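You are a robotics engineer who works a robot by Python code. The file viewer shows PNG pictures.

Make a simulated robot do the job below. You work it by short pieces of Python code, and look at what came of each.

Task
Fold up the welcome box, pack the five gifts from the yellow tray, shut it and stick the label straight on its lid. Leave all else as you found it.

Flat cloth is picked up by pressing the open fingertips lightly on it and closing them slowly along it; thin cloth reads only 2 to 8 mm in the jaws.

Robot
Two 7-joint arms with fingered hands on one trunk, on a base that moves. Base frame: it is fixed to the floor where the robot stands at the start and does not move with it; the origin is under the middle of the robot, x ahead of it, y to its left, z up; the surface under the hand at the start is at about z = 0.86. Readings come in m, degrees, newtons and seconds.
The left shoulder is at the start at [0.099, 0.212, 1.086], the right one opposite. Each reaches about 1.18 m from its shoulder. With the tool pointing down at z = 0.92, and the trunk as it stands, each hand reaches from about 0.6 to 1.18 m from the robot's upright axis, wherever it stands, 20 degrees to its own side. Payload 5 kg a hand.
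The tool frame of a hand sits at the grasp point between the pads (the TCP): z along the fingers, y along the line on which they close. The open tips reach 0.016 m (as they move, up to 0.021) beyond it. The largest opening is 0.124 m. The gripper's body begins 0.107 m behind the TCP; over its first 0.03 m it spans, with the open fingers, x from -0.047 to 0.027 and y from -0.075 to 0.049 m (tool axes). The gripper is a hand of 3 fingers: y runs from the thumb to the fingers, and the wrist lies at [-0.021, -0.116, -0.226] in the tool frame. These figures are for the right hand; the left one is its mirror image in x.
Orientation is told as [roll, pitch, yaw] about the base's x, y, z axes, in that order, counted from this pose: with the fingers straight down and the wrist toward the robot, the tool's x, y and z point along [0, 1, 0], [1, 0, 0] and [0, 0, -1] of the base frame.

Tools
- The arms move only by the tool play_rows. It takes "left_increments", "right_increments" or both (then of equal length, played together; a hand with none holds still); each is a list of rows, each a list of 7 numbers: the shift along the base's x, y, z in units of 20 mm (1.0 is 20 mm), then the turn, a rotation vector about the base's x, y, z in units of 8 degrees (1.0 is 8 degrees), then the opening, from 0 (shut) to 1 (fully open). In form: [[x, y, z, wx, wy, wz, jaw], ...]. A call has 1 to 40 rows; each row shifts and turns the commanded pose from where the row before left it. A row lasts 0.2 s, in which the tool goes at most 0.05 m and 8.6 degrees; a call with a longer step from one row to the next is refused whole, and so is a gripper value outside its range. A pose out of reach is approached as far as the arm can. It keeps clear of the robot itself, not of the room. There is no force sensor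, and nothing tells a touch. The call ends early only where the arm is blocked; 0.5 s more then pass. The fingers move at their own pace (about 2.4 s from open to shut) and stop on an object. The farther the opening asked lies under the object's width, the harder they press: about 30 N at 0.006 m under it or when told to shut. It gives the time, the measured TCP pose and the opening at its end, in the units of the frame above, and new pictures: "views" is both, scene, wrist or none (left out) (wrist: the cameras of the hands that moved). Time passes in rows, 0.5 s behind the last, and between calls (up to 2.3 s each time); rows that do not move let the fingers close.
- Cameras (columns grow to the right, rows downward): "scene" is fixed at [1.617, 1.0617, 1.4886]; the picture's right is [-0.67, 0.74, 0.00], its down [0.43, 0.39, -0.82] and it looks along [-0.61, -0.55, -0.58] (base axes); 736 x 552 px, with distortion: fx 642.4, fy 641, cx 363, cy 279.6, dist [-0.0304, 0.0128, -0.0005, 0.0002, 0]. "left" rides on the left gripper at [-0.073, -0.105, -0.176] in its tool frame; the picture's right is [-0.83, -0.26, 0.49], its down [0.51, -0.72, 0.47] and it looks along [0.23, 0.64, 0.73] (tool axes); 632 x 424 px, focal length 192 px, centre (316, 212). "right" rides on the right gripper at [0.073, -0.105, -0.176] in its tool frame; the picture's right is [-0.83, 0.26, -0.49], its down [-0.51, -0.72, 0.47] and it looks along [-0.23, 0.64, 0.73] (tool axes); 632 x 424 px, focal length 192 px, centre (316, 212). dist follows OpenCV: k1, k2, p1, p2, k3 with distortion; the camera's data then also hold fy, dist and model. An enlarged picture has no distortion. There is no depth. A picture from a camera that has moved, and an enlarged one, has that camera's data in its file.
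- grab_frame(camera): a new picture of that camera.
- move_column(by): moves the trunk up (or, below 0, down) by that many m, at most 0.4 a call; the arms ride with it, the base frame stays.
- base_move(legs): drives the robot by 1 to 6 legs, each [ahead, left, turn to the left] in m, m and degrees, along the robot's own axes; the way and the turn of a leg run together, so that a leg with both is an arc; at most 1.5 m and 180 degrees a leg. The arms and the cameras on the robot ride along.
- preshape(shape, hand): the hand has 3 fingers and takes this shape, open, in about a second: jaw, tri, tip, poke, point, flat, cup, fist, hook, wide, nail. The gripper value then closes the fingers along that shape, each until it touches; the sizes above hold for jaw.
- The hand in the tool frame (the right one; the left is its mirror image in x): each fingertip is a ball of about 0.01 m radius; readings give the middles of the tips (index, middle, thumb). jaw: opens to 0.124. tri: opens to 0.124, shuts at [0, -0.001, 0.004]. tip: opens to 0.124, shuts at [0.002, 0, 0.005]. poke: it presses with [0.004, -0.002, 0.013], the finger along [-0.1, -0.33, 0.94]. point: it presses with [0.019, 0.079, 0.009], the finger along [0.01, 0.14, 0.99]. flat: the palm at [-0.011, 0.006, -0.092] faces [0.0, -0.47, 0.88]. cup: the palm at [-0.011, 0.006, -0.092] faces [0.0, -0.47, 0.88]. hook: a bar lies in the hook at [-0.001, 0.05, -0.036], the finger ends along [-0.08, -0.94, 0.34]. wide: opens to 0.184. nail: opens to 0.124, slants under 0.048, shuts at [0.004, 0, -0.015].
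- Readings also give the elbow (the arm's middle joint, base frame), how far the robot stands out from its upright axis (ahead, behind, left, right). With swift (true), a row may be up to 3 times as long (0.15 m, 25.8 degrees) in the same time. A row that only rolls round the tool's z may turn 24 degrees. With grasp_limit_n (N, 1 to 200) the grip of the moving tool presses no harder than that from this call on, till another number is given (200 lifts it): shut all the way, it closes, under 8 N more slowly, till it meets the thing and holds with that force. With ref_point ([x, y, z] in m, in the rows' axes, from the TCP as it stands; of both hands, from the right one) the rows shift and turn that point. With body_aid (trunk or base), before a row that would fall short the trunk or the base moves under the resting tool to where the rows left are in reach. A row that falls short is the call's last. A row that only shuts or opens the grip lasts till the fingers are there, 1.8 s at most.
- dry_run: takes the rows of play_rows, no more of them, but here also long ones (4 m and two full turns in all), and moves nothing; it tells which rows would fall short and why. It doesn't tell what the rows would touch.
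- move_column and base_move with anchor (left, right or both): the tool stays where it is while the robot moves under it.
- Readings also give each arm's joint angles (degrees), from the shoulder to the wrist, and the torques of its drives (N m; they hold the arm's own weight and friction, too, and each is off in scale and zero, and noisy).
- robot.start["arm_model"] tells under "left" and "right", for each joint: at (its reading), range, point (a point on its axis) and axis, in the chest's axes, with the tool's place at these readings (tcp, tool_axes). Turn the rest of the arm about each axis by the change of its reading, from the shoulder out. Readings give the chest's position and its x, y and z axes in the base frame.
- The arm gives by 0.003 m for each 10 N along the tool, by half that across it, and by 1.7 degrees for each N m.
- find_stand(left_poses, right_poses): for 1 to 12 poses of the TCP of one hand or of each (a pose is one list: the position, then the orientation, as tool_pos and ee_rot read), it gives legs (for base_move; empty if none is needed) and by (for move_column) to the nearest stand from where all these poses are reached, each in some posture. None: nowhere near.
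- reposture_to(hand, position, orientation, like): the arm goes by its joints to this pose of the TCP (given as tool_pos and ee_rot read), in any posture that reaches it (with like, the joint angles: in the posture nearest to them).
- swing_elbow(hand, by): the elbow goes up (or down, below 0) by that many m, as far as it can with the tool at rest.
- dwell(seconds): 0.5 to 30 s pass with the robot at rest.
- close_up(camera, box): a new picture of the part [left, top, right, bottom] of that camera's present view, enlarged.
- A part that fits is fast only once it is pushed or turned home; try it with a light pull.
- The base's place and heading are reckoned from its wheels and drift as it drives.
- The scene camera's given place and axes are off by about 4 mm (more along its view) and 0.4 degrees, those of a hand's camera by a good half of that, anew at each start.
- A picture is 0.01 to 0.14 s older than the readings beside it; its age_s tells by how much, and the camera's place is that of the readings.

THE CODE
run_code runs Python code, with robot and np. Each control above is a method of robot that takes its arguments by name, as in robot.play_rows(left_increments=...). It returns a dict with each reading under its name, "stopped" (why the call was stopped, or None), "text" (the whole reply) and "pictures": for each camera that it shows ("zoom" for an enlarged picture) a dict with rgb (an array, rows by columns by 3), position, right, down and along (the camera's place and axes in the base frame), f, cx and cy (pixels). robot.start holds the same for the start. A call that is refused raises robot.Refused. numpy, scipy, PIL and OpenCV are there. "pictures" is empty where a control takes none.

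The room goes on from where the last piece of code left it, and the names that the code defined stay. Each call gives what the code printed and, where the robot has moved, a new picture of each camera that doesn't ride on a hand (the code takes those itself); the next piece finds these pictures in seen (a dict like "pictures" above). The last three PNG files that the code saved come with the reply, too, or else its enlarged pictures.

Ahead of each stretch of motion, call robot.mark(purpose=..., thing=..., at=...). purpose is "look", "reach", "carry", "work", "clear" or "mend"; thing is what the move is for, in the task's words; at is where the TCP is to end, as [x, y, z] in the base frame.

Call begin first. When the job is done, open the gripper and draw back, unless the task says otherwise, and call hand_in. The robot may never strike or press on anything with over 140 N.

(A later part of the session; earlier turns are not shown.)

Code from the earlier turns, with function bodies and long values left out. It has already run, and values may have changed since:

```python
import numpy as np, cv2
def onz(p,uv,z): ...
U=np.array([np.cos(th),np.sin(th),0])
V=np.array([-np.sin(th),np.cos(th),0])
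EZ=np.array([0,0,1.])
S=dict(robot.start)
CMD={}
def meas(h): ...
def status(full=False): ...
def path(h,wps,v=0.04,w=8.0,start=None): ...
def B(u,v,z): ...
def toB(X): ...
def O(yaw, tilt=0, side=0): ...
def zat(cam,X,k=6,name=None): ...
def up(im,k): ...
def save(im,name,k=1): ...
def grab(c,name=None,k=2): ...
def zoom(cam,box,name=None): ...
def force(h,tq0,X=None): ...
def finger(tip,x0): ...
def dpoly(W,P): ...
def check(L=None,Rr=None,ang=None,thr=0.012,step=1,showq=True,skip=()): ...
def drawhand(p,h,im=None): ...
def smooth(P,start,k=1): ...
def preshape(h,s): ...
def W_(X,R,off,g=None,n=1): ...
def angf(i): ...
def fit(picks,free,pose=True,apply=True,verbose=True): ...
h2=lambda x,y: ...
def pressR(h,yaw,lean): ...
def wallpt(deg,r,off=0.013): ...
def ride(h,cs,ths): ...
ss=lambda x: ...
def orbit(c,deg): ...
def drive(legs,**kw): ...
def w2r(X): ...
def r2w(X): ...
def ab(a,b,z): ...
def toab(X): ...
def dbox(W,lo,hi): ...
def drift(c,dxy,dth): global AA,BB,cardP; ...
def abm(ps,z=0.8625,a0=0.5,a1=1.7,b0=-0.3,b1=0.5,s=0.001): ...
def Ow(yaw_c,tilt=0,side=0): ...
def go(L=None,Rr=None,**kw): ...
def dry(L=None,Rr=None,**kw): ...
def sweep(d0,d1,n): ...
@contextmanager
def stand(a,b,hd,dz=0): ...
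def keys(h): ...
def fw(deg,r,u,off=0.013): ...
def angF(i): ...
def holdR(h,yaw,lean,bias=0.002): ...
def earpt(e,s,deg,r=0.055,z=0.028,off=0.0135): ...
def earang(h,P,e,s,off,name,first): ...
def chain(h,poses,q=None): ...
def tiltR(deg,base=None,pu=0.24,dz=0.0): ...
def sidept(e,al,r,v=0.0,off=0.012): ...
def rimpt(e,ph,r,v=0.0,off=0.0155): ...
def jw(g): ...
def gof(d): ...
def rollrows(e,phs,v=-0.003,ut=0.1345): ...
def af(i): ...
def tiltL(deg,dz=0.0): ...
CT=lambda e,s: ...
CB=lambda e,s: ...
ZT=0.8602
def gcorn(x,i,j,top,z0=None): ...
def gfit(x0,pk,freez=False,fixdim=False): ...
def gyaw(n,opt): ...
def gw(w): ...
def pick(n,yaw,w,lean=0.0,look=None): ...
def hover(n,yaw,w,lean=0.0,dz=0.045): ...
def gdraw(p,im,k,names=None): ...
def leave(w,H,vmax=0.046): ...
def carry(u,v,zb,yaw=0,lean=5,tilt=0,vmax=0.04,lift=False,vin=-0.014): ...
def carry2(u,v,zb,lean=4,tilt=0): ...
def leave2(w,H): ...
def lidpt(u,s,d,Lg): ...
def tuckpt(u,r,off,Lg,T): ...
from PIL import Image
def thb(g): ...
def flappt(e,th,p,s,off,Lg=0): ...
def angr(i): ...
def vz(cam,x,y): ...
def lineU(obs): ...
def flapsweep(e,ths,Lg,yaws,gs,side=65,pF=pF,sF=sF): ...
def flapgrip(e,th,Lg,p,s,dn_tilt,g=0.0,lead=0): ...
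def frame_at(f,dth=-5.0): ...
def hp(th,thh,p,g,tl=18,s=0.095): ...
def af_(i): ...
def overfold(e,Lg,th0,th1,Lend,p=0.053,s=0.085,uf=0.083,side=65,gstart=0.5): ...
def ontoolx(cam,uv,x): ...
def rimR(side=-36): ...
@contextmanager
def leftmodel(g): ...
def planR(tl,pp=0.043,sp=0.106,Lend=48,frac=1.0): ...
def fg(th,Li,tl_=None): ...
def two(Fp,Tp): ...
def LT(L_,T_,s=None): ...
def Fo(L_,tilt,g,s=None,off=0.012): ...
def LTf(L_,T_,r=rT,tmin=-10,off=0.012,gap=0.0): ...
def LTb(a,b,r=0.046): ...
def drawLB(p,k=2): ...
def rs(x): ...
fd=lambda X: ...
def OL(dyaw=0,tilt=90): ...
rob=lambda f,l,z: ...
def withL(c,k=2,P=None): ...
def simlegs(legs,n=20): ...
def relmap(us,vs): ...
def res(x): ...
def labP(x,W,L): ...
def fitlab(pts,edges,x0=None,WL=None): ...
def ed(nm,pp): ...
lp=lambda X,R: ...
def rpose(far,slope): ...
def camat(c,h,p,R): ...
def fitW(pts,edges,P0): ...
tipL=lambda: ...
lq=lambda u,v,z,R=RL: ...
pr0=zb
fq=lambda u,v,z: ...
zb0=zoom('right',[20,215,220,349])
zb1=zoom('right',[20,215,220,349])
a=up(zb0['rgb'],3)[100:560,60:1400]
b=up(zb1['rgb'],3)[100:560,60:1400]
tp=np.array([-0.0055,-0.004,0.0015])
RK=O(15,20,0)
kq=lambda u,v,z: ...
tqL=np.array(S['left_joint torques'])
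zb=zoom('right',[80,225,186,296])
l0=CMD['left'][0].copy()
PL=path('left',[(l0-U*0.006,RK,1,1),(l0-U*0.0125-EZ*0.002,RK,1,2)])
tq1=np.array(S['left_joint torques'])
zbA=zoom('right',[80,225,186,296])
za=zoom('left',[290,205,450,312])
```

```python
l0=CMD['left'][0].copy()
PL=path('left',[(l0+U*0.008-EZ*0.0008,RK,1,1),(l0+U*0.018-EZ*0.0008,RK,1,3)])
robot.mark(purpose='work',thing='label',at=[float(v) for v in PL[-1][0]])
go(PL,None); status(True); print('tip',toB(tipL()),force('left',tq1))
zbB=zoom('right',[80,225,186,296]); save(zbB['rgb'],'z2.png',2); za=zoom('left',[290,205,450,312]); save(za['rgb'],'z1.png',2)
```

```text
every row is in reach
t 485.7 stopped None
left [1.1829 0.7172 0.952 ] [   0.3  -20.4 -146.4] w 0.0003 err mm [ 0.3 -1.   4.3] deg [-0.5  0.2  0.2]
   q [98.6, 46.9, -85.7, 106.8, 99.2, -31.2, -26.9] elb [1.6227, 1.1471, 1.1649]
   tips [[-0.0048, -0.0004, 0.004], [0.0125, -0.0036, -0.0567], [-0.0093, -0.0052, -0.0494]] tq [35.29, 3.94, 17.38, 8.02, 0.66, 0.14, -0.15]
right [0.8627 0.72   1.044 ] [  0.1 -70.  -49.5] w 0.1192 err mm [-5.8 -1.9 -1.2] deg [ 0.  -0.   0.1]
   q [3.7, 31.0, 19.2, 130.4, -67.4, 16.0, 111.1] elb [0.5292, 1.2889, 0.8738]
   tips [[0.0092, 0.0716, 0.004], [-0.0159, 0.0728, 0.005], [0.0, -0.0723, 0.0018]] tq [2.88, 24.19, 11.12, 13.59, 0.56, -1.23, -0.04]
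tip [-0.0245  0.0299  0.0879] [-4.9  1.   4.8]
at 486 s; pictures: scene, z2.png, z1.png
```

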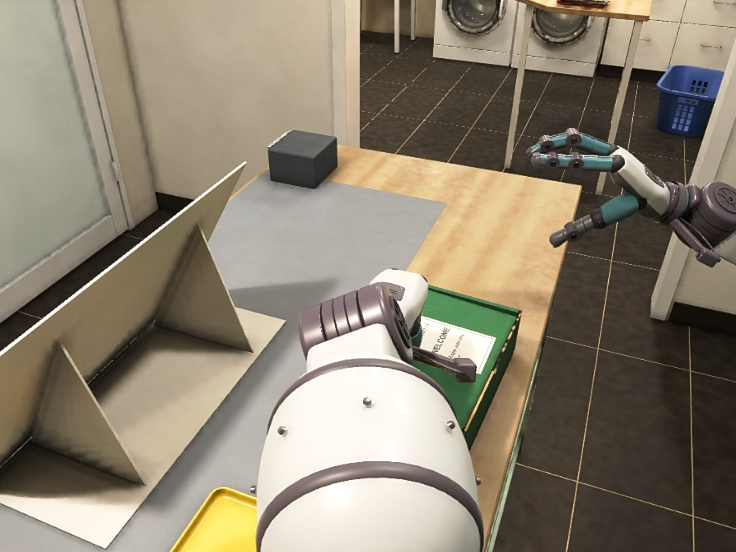

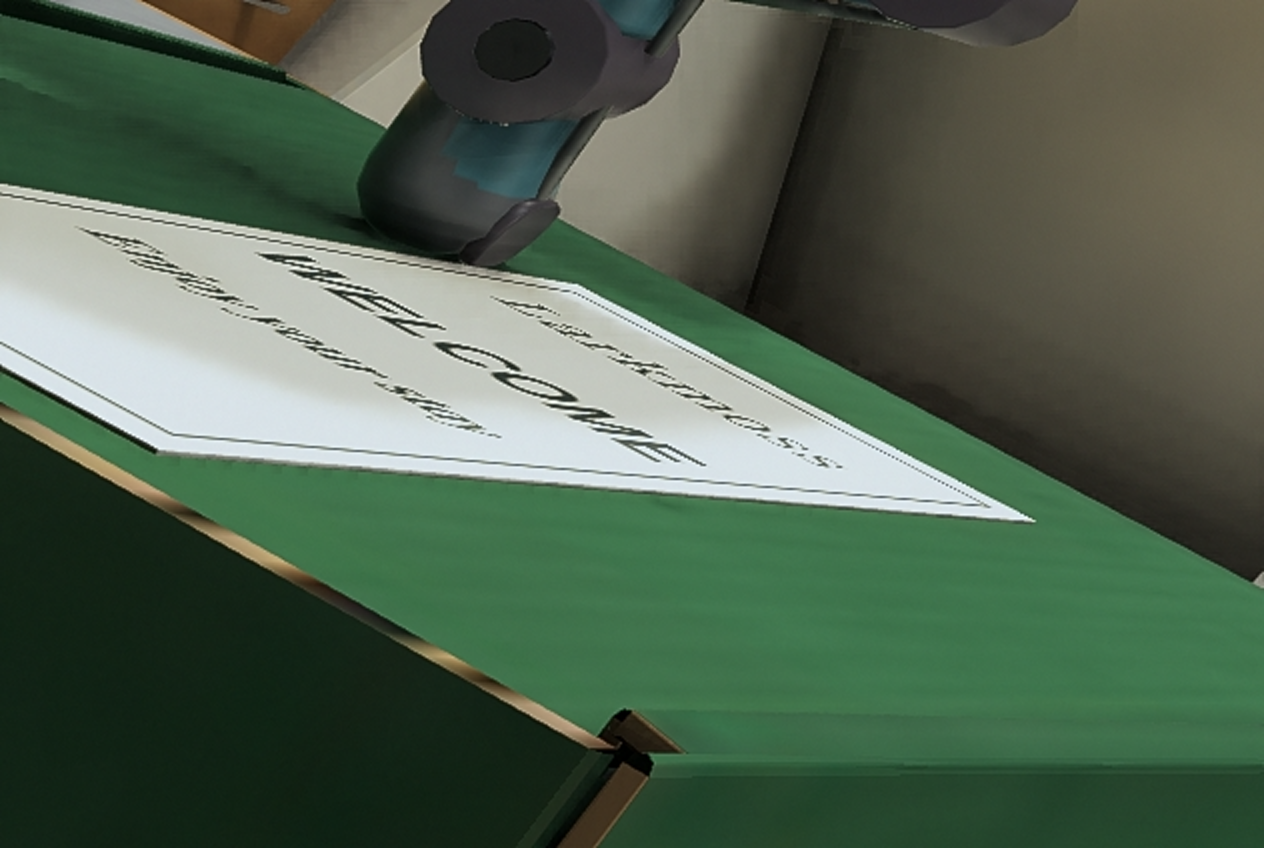

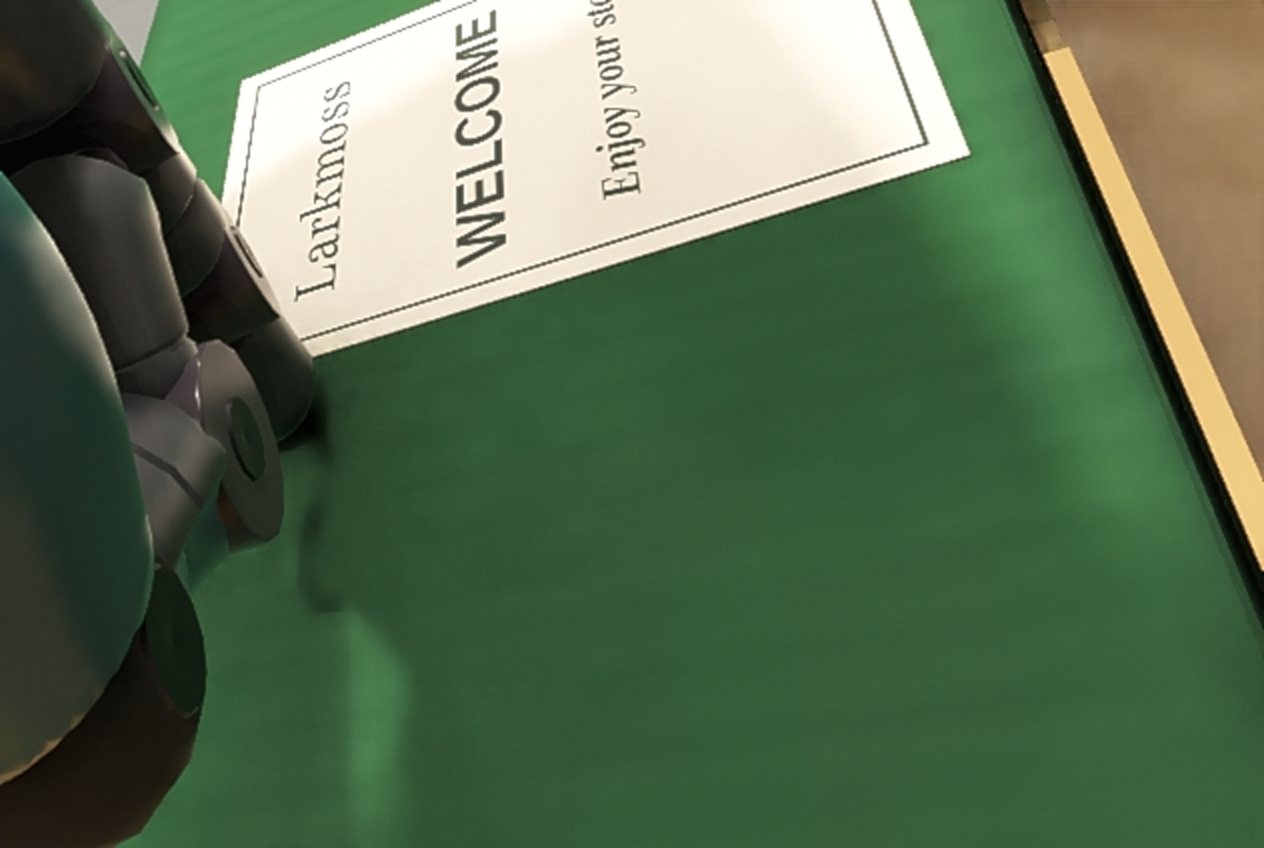

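```python
l0=CMD['left'][0].copy()
PL=path('left',[(l0-U*0.001+EZ*0.012,RK,1,1),(l0+U*0.036+V*0.002+EZ*0.012,RK,1,1),(l0+U*0.039+V*0.002+EZ*0.002,RK,1,1),(l0+U*0.039+V*0.002-EZ*0.003,RK,1,2),(None,None,1,1)])
robot.mark(purpose='work',thing='label',at=[float(v) for v in PL[-1][0]])
go(PL,None); print('tip',toB(tipL()),force('left',tqL),(meas('left')[0]-CMD['left'][0])*1000)
l1=CMD['left'][0].copy(); RE=O(60,15,-12)
Pu=path('left',[(l1+EZ*0.03,RK,1,1),(B(-0.18,-0.01,0.225),RE,1,7)]); Pu=smooth(Pu,CMD['left'])
check(Pu,None,thr=0.02)
robot.mark(purpose='clear',thing='welcome box',at=[float(v) for v in Pu[-1][0]])
go(Pu,None); preshape('left','jaw'); status()
pl=grab('left','l.png',2); za=zat('left',B(0.0,-0.01,0.06),2.6); save(za['rgb'],'z1.png',2); zb2=zoom('right',[0,190,240,390]); save(zb2['rgb'],'z3.png',2)
```

```text
every row is in reach
tip [0.0196 0.0331 0.0893] [6.  3.5 0.6] [-2.2897 -1.1469  7.6224]
('left', 'L') rows 0-0 min 16 mm at 0 idx3 ['idx3']
left 8 q [109.  68. -83. 130.  63. -45.  49.] elbowB [-0.6913 -0.3635  0.3836]
every row is in reach
left jaw [[-0.0079, 0.068, 0.005], [0.0162, 0.0664, 0.006], [0.0002, -0.0684, 0.0032]] 0.1174
t 490.4 stopped None
left [1.3123 0.8057 1.0877] [-12.5 -14.5 -98.6] w 0.1174 err mm [-1.9 -2.   2.5] deg [ 0.2  0.1 -0.3]
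   q [109.4, 68.0, -81.9, 129.6, 63.7, -45.8, 48.6] elb [1.6869, 1.3007, 1.2409]
right [0.8639 0.7208 1.0446] [  0.3 -69.9 -49.7] w 0.1192 err mm [-4.6 -1.1 -0.6] deg [ 0.1 -0.   0.1]
   q [3.8, 31.6, 19.2, 130.7, -67.5, 15.4, 111.7] elb [0.5274, 1.2856, 0.8709]
at 490 s; pictures: scene, l.png, z1.png, z3.png
```

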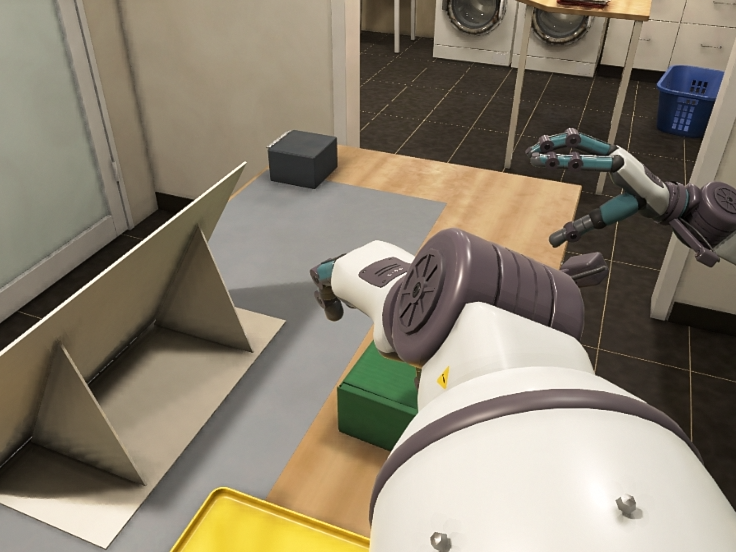

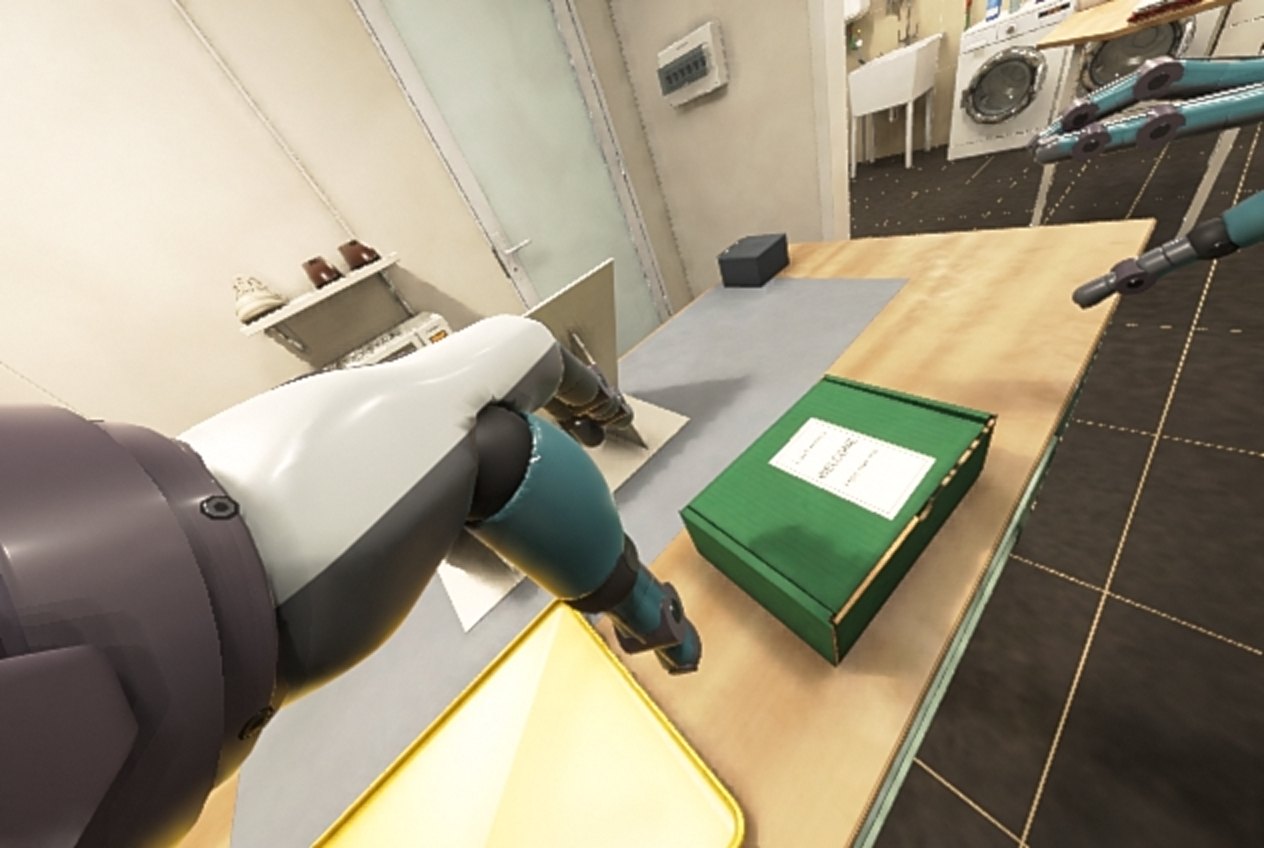

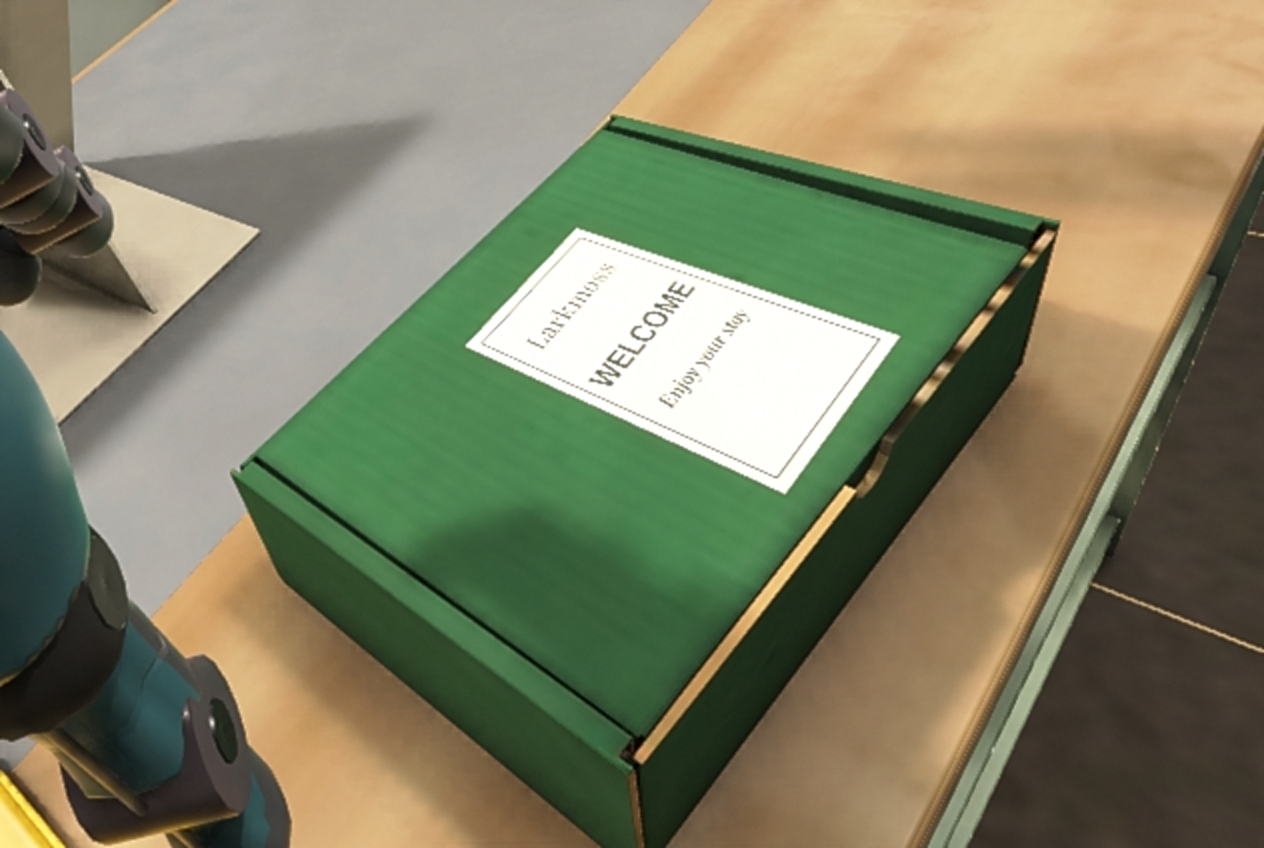

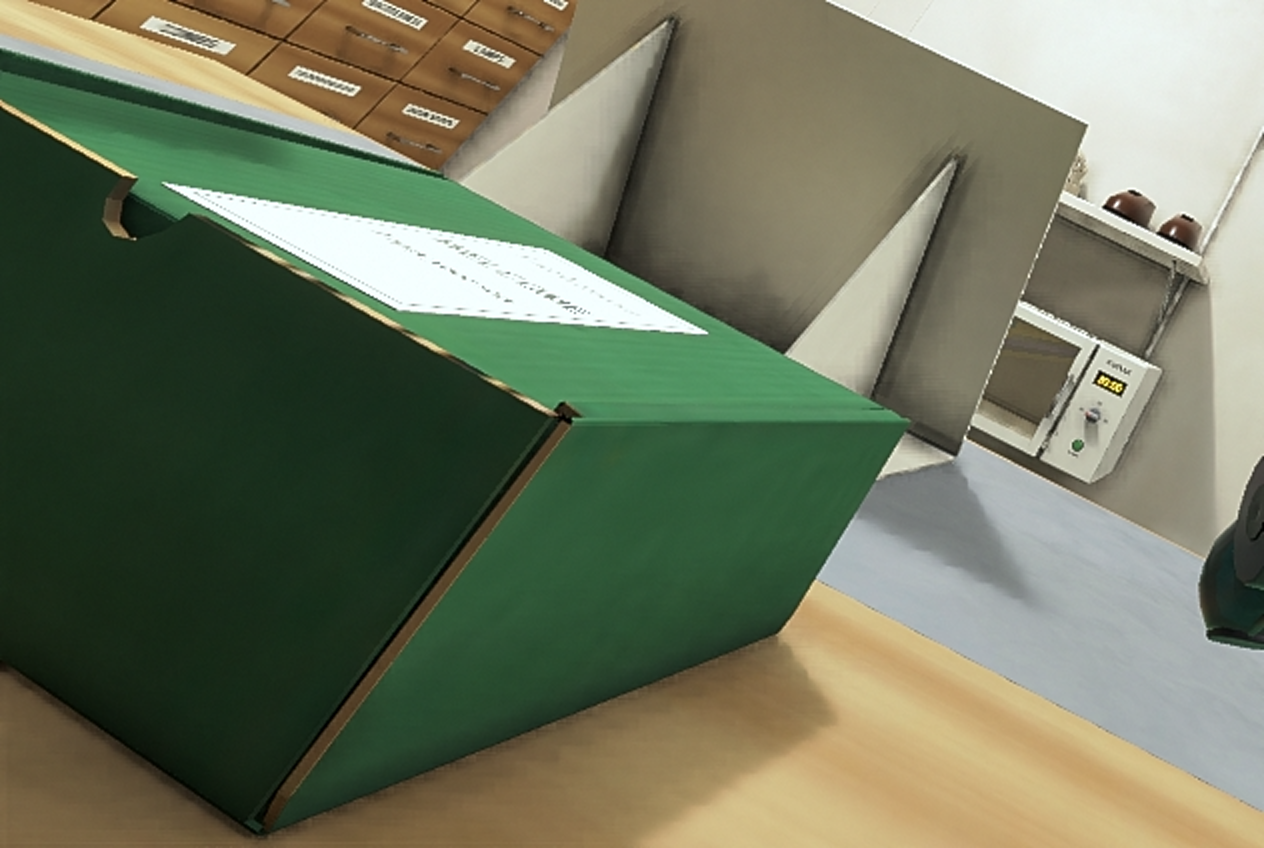

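```python
Q={nm:toB(onz(za,h2(*uv),ZT+z)) for nm,uv,z in(('FL',(466,347),.0805),('FR',(577,228),.0805),('NR',(900,336),.078),('NL',(786,493),.078),('lFL',(256,457),.0805),('lFR',(603,129),.0805),('lNR',(1028,248),.0775),('lNL',(638,739),.0775))}
lc=np.mean([Q[k] for k in('FL','FR','NR','NL')],0); bc=np.mean([Q[k] for k in('lFL','lFR','lNR','lNL')],0)
an=lambda d:np.degrees(np.arctan2(d[1],d[0]))
print('label centre vs lid mm',((lc-bc)*1000).round(1),'angle',round(an(Q['FR']+Q['NR']-Q['FL']-Q['NL'])-an(Q['lFR']+Q['lNR']-Q['lFL']-Q['lNL']),2))
ps=grab('scene'); s0=np.array(Image.open('scene0.png').convert('RGB').resize((736,552))); save(np.hstack([s0,ps['rgb']]),'cmp.png')
```

```text
label centre vs lid mm [15.5 -9.3  0.2] angle 2.36
at 490 s; pictures: cmp.png
```

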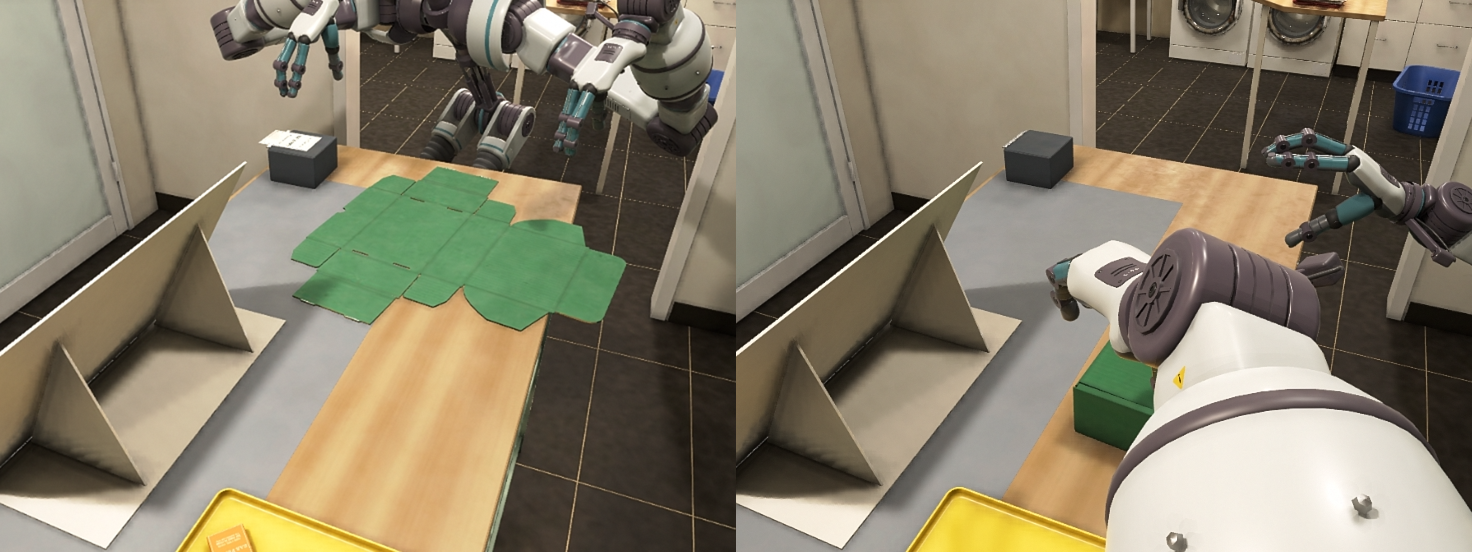

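Request:
hand_in()

```text
Handed in.
```

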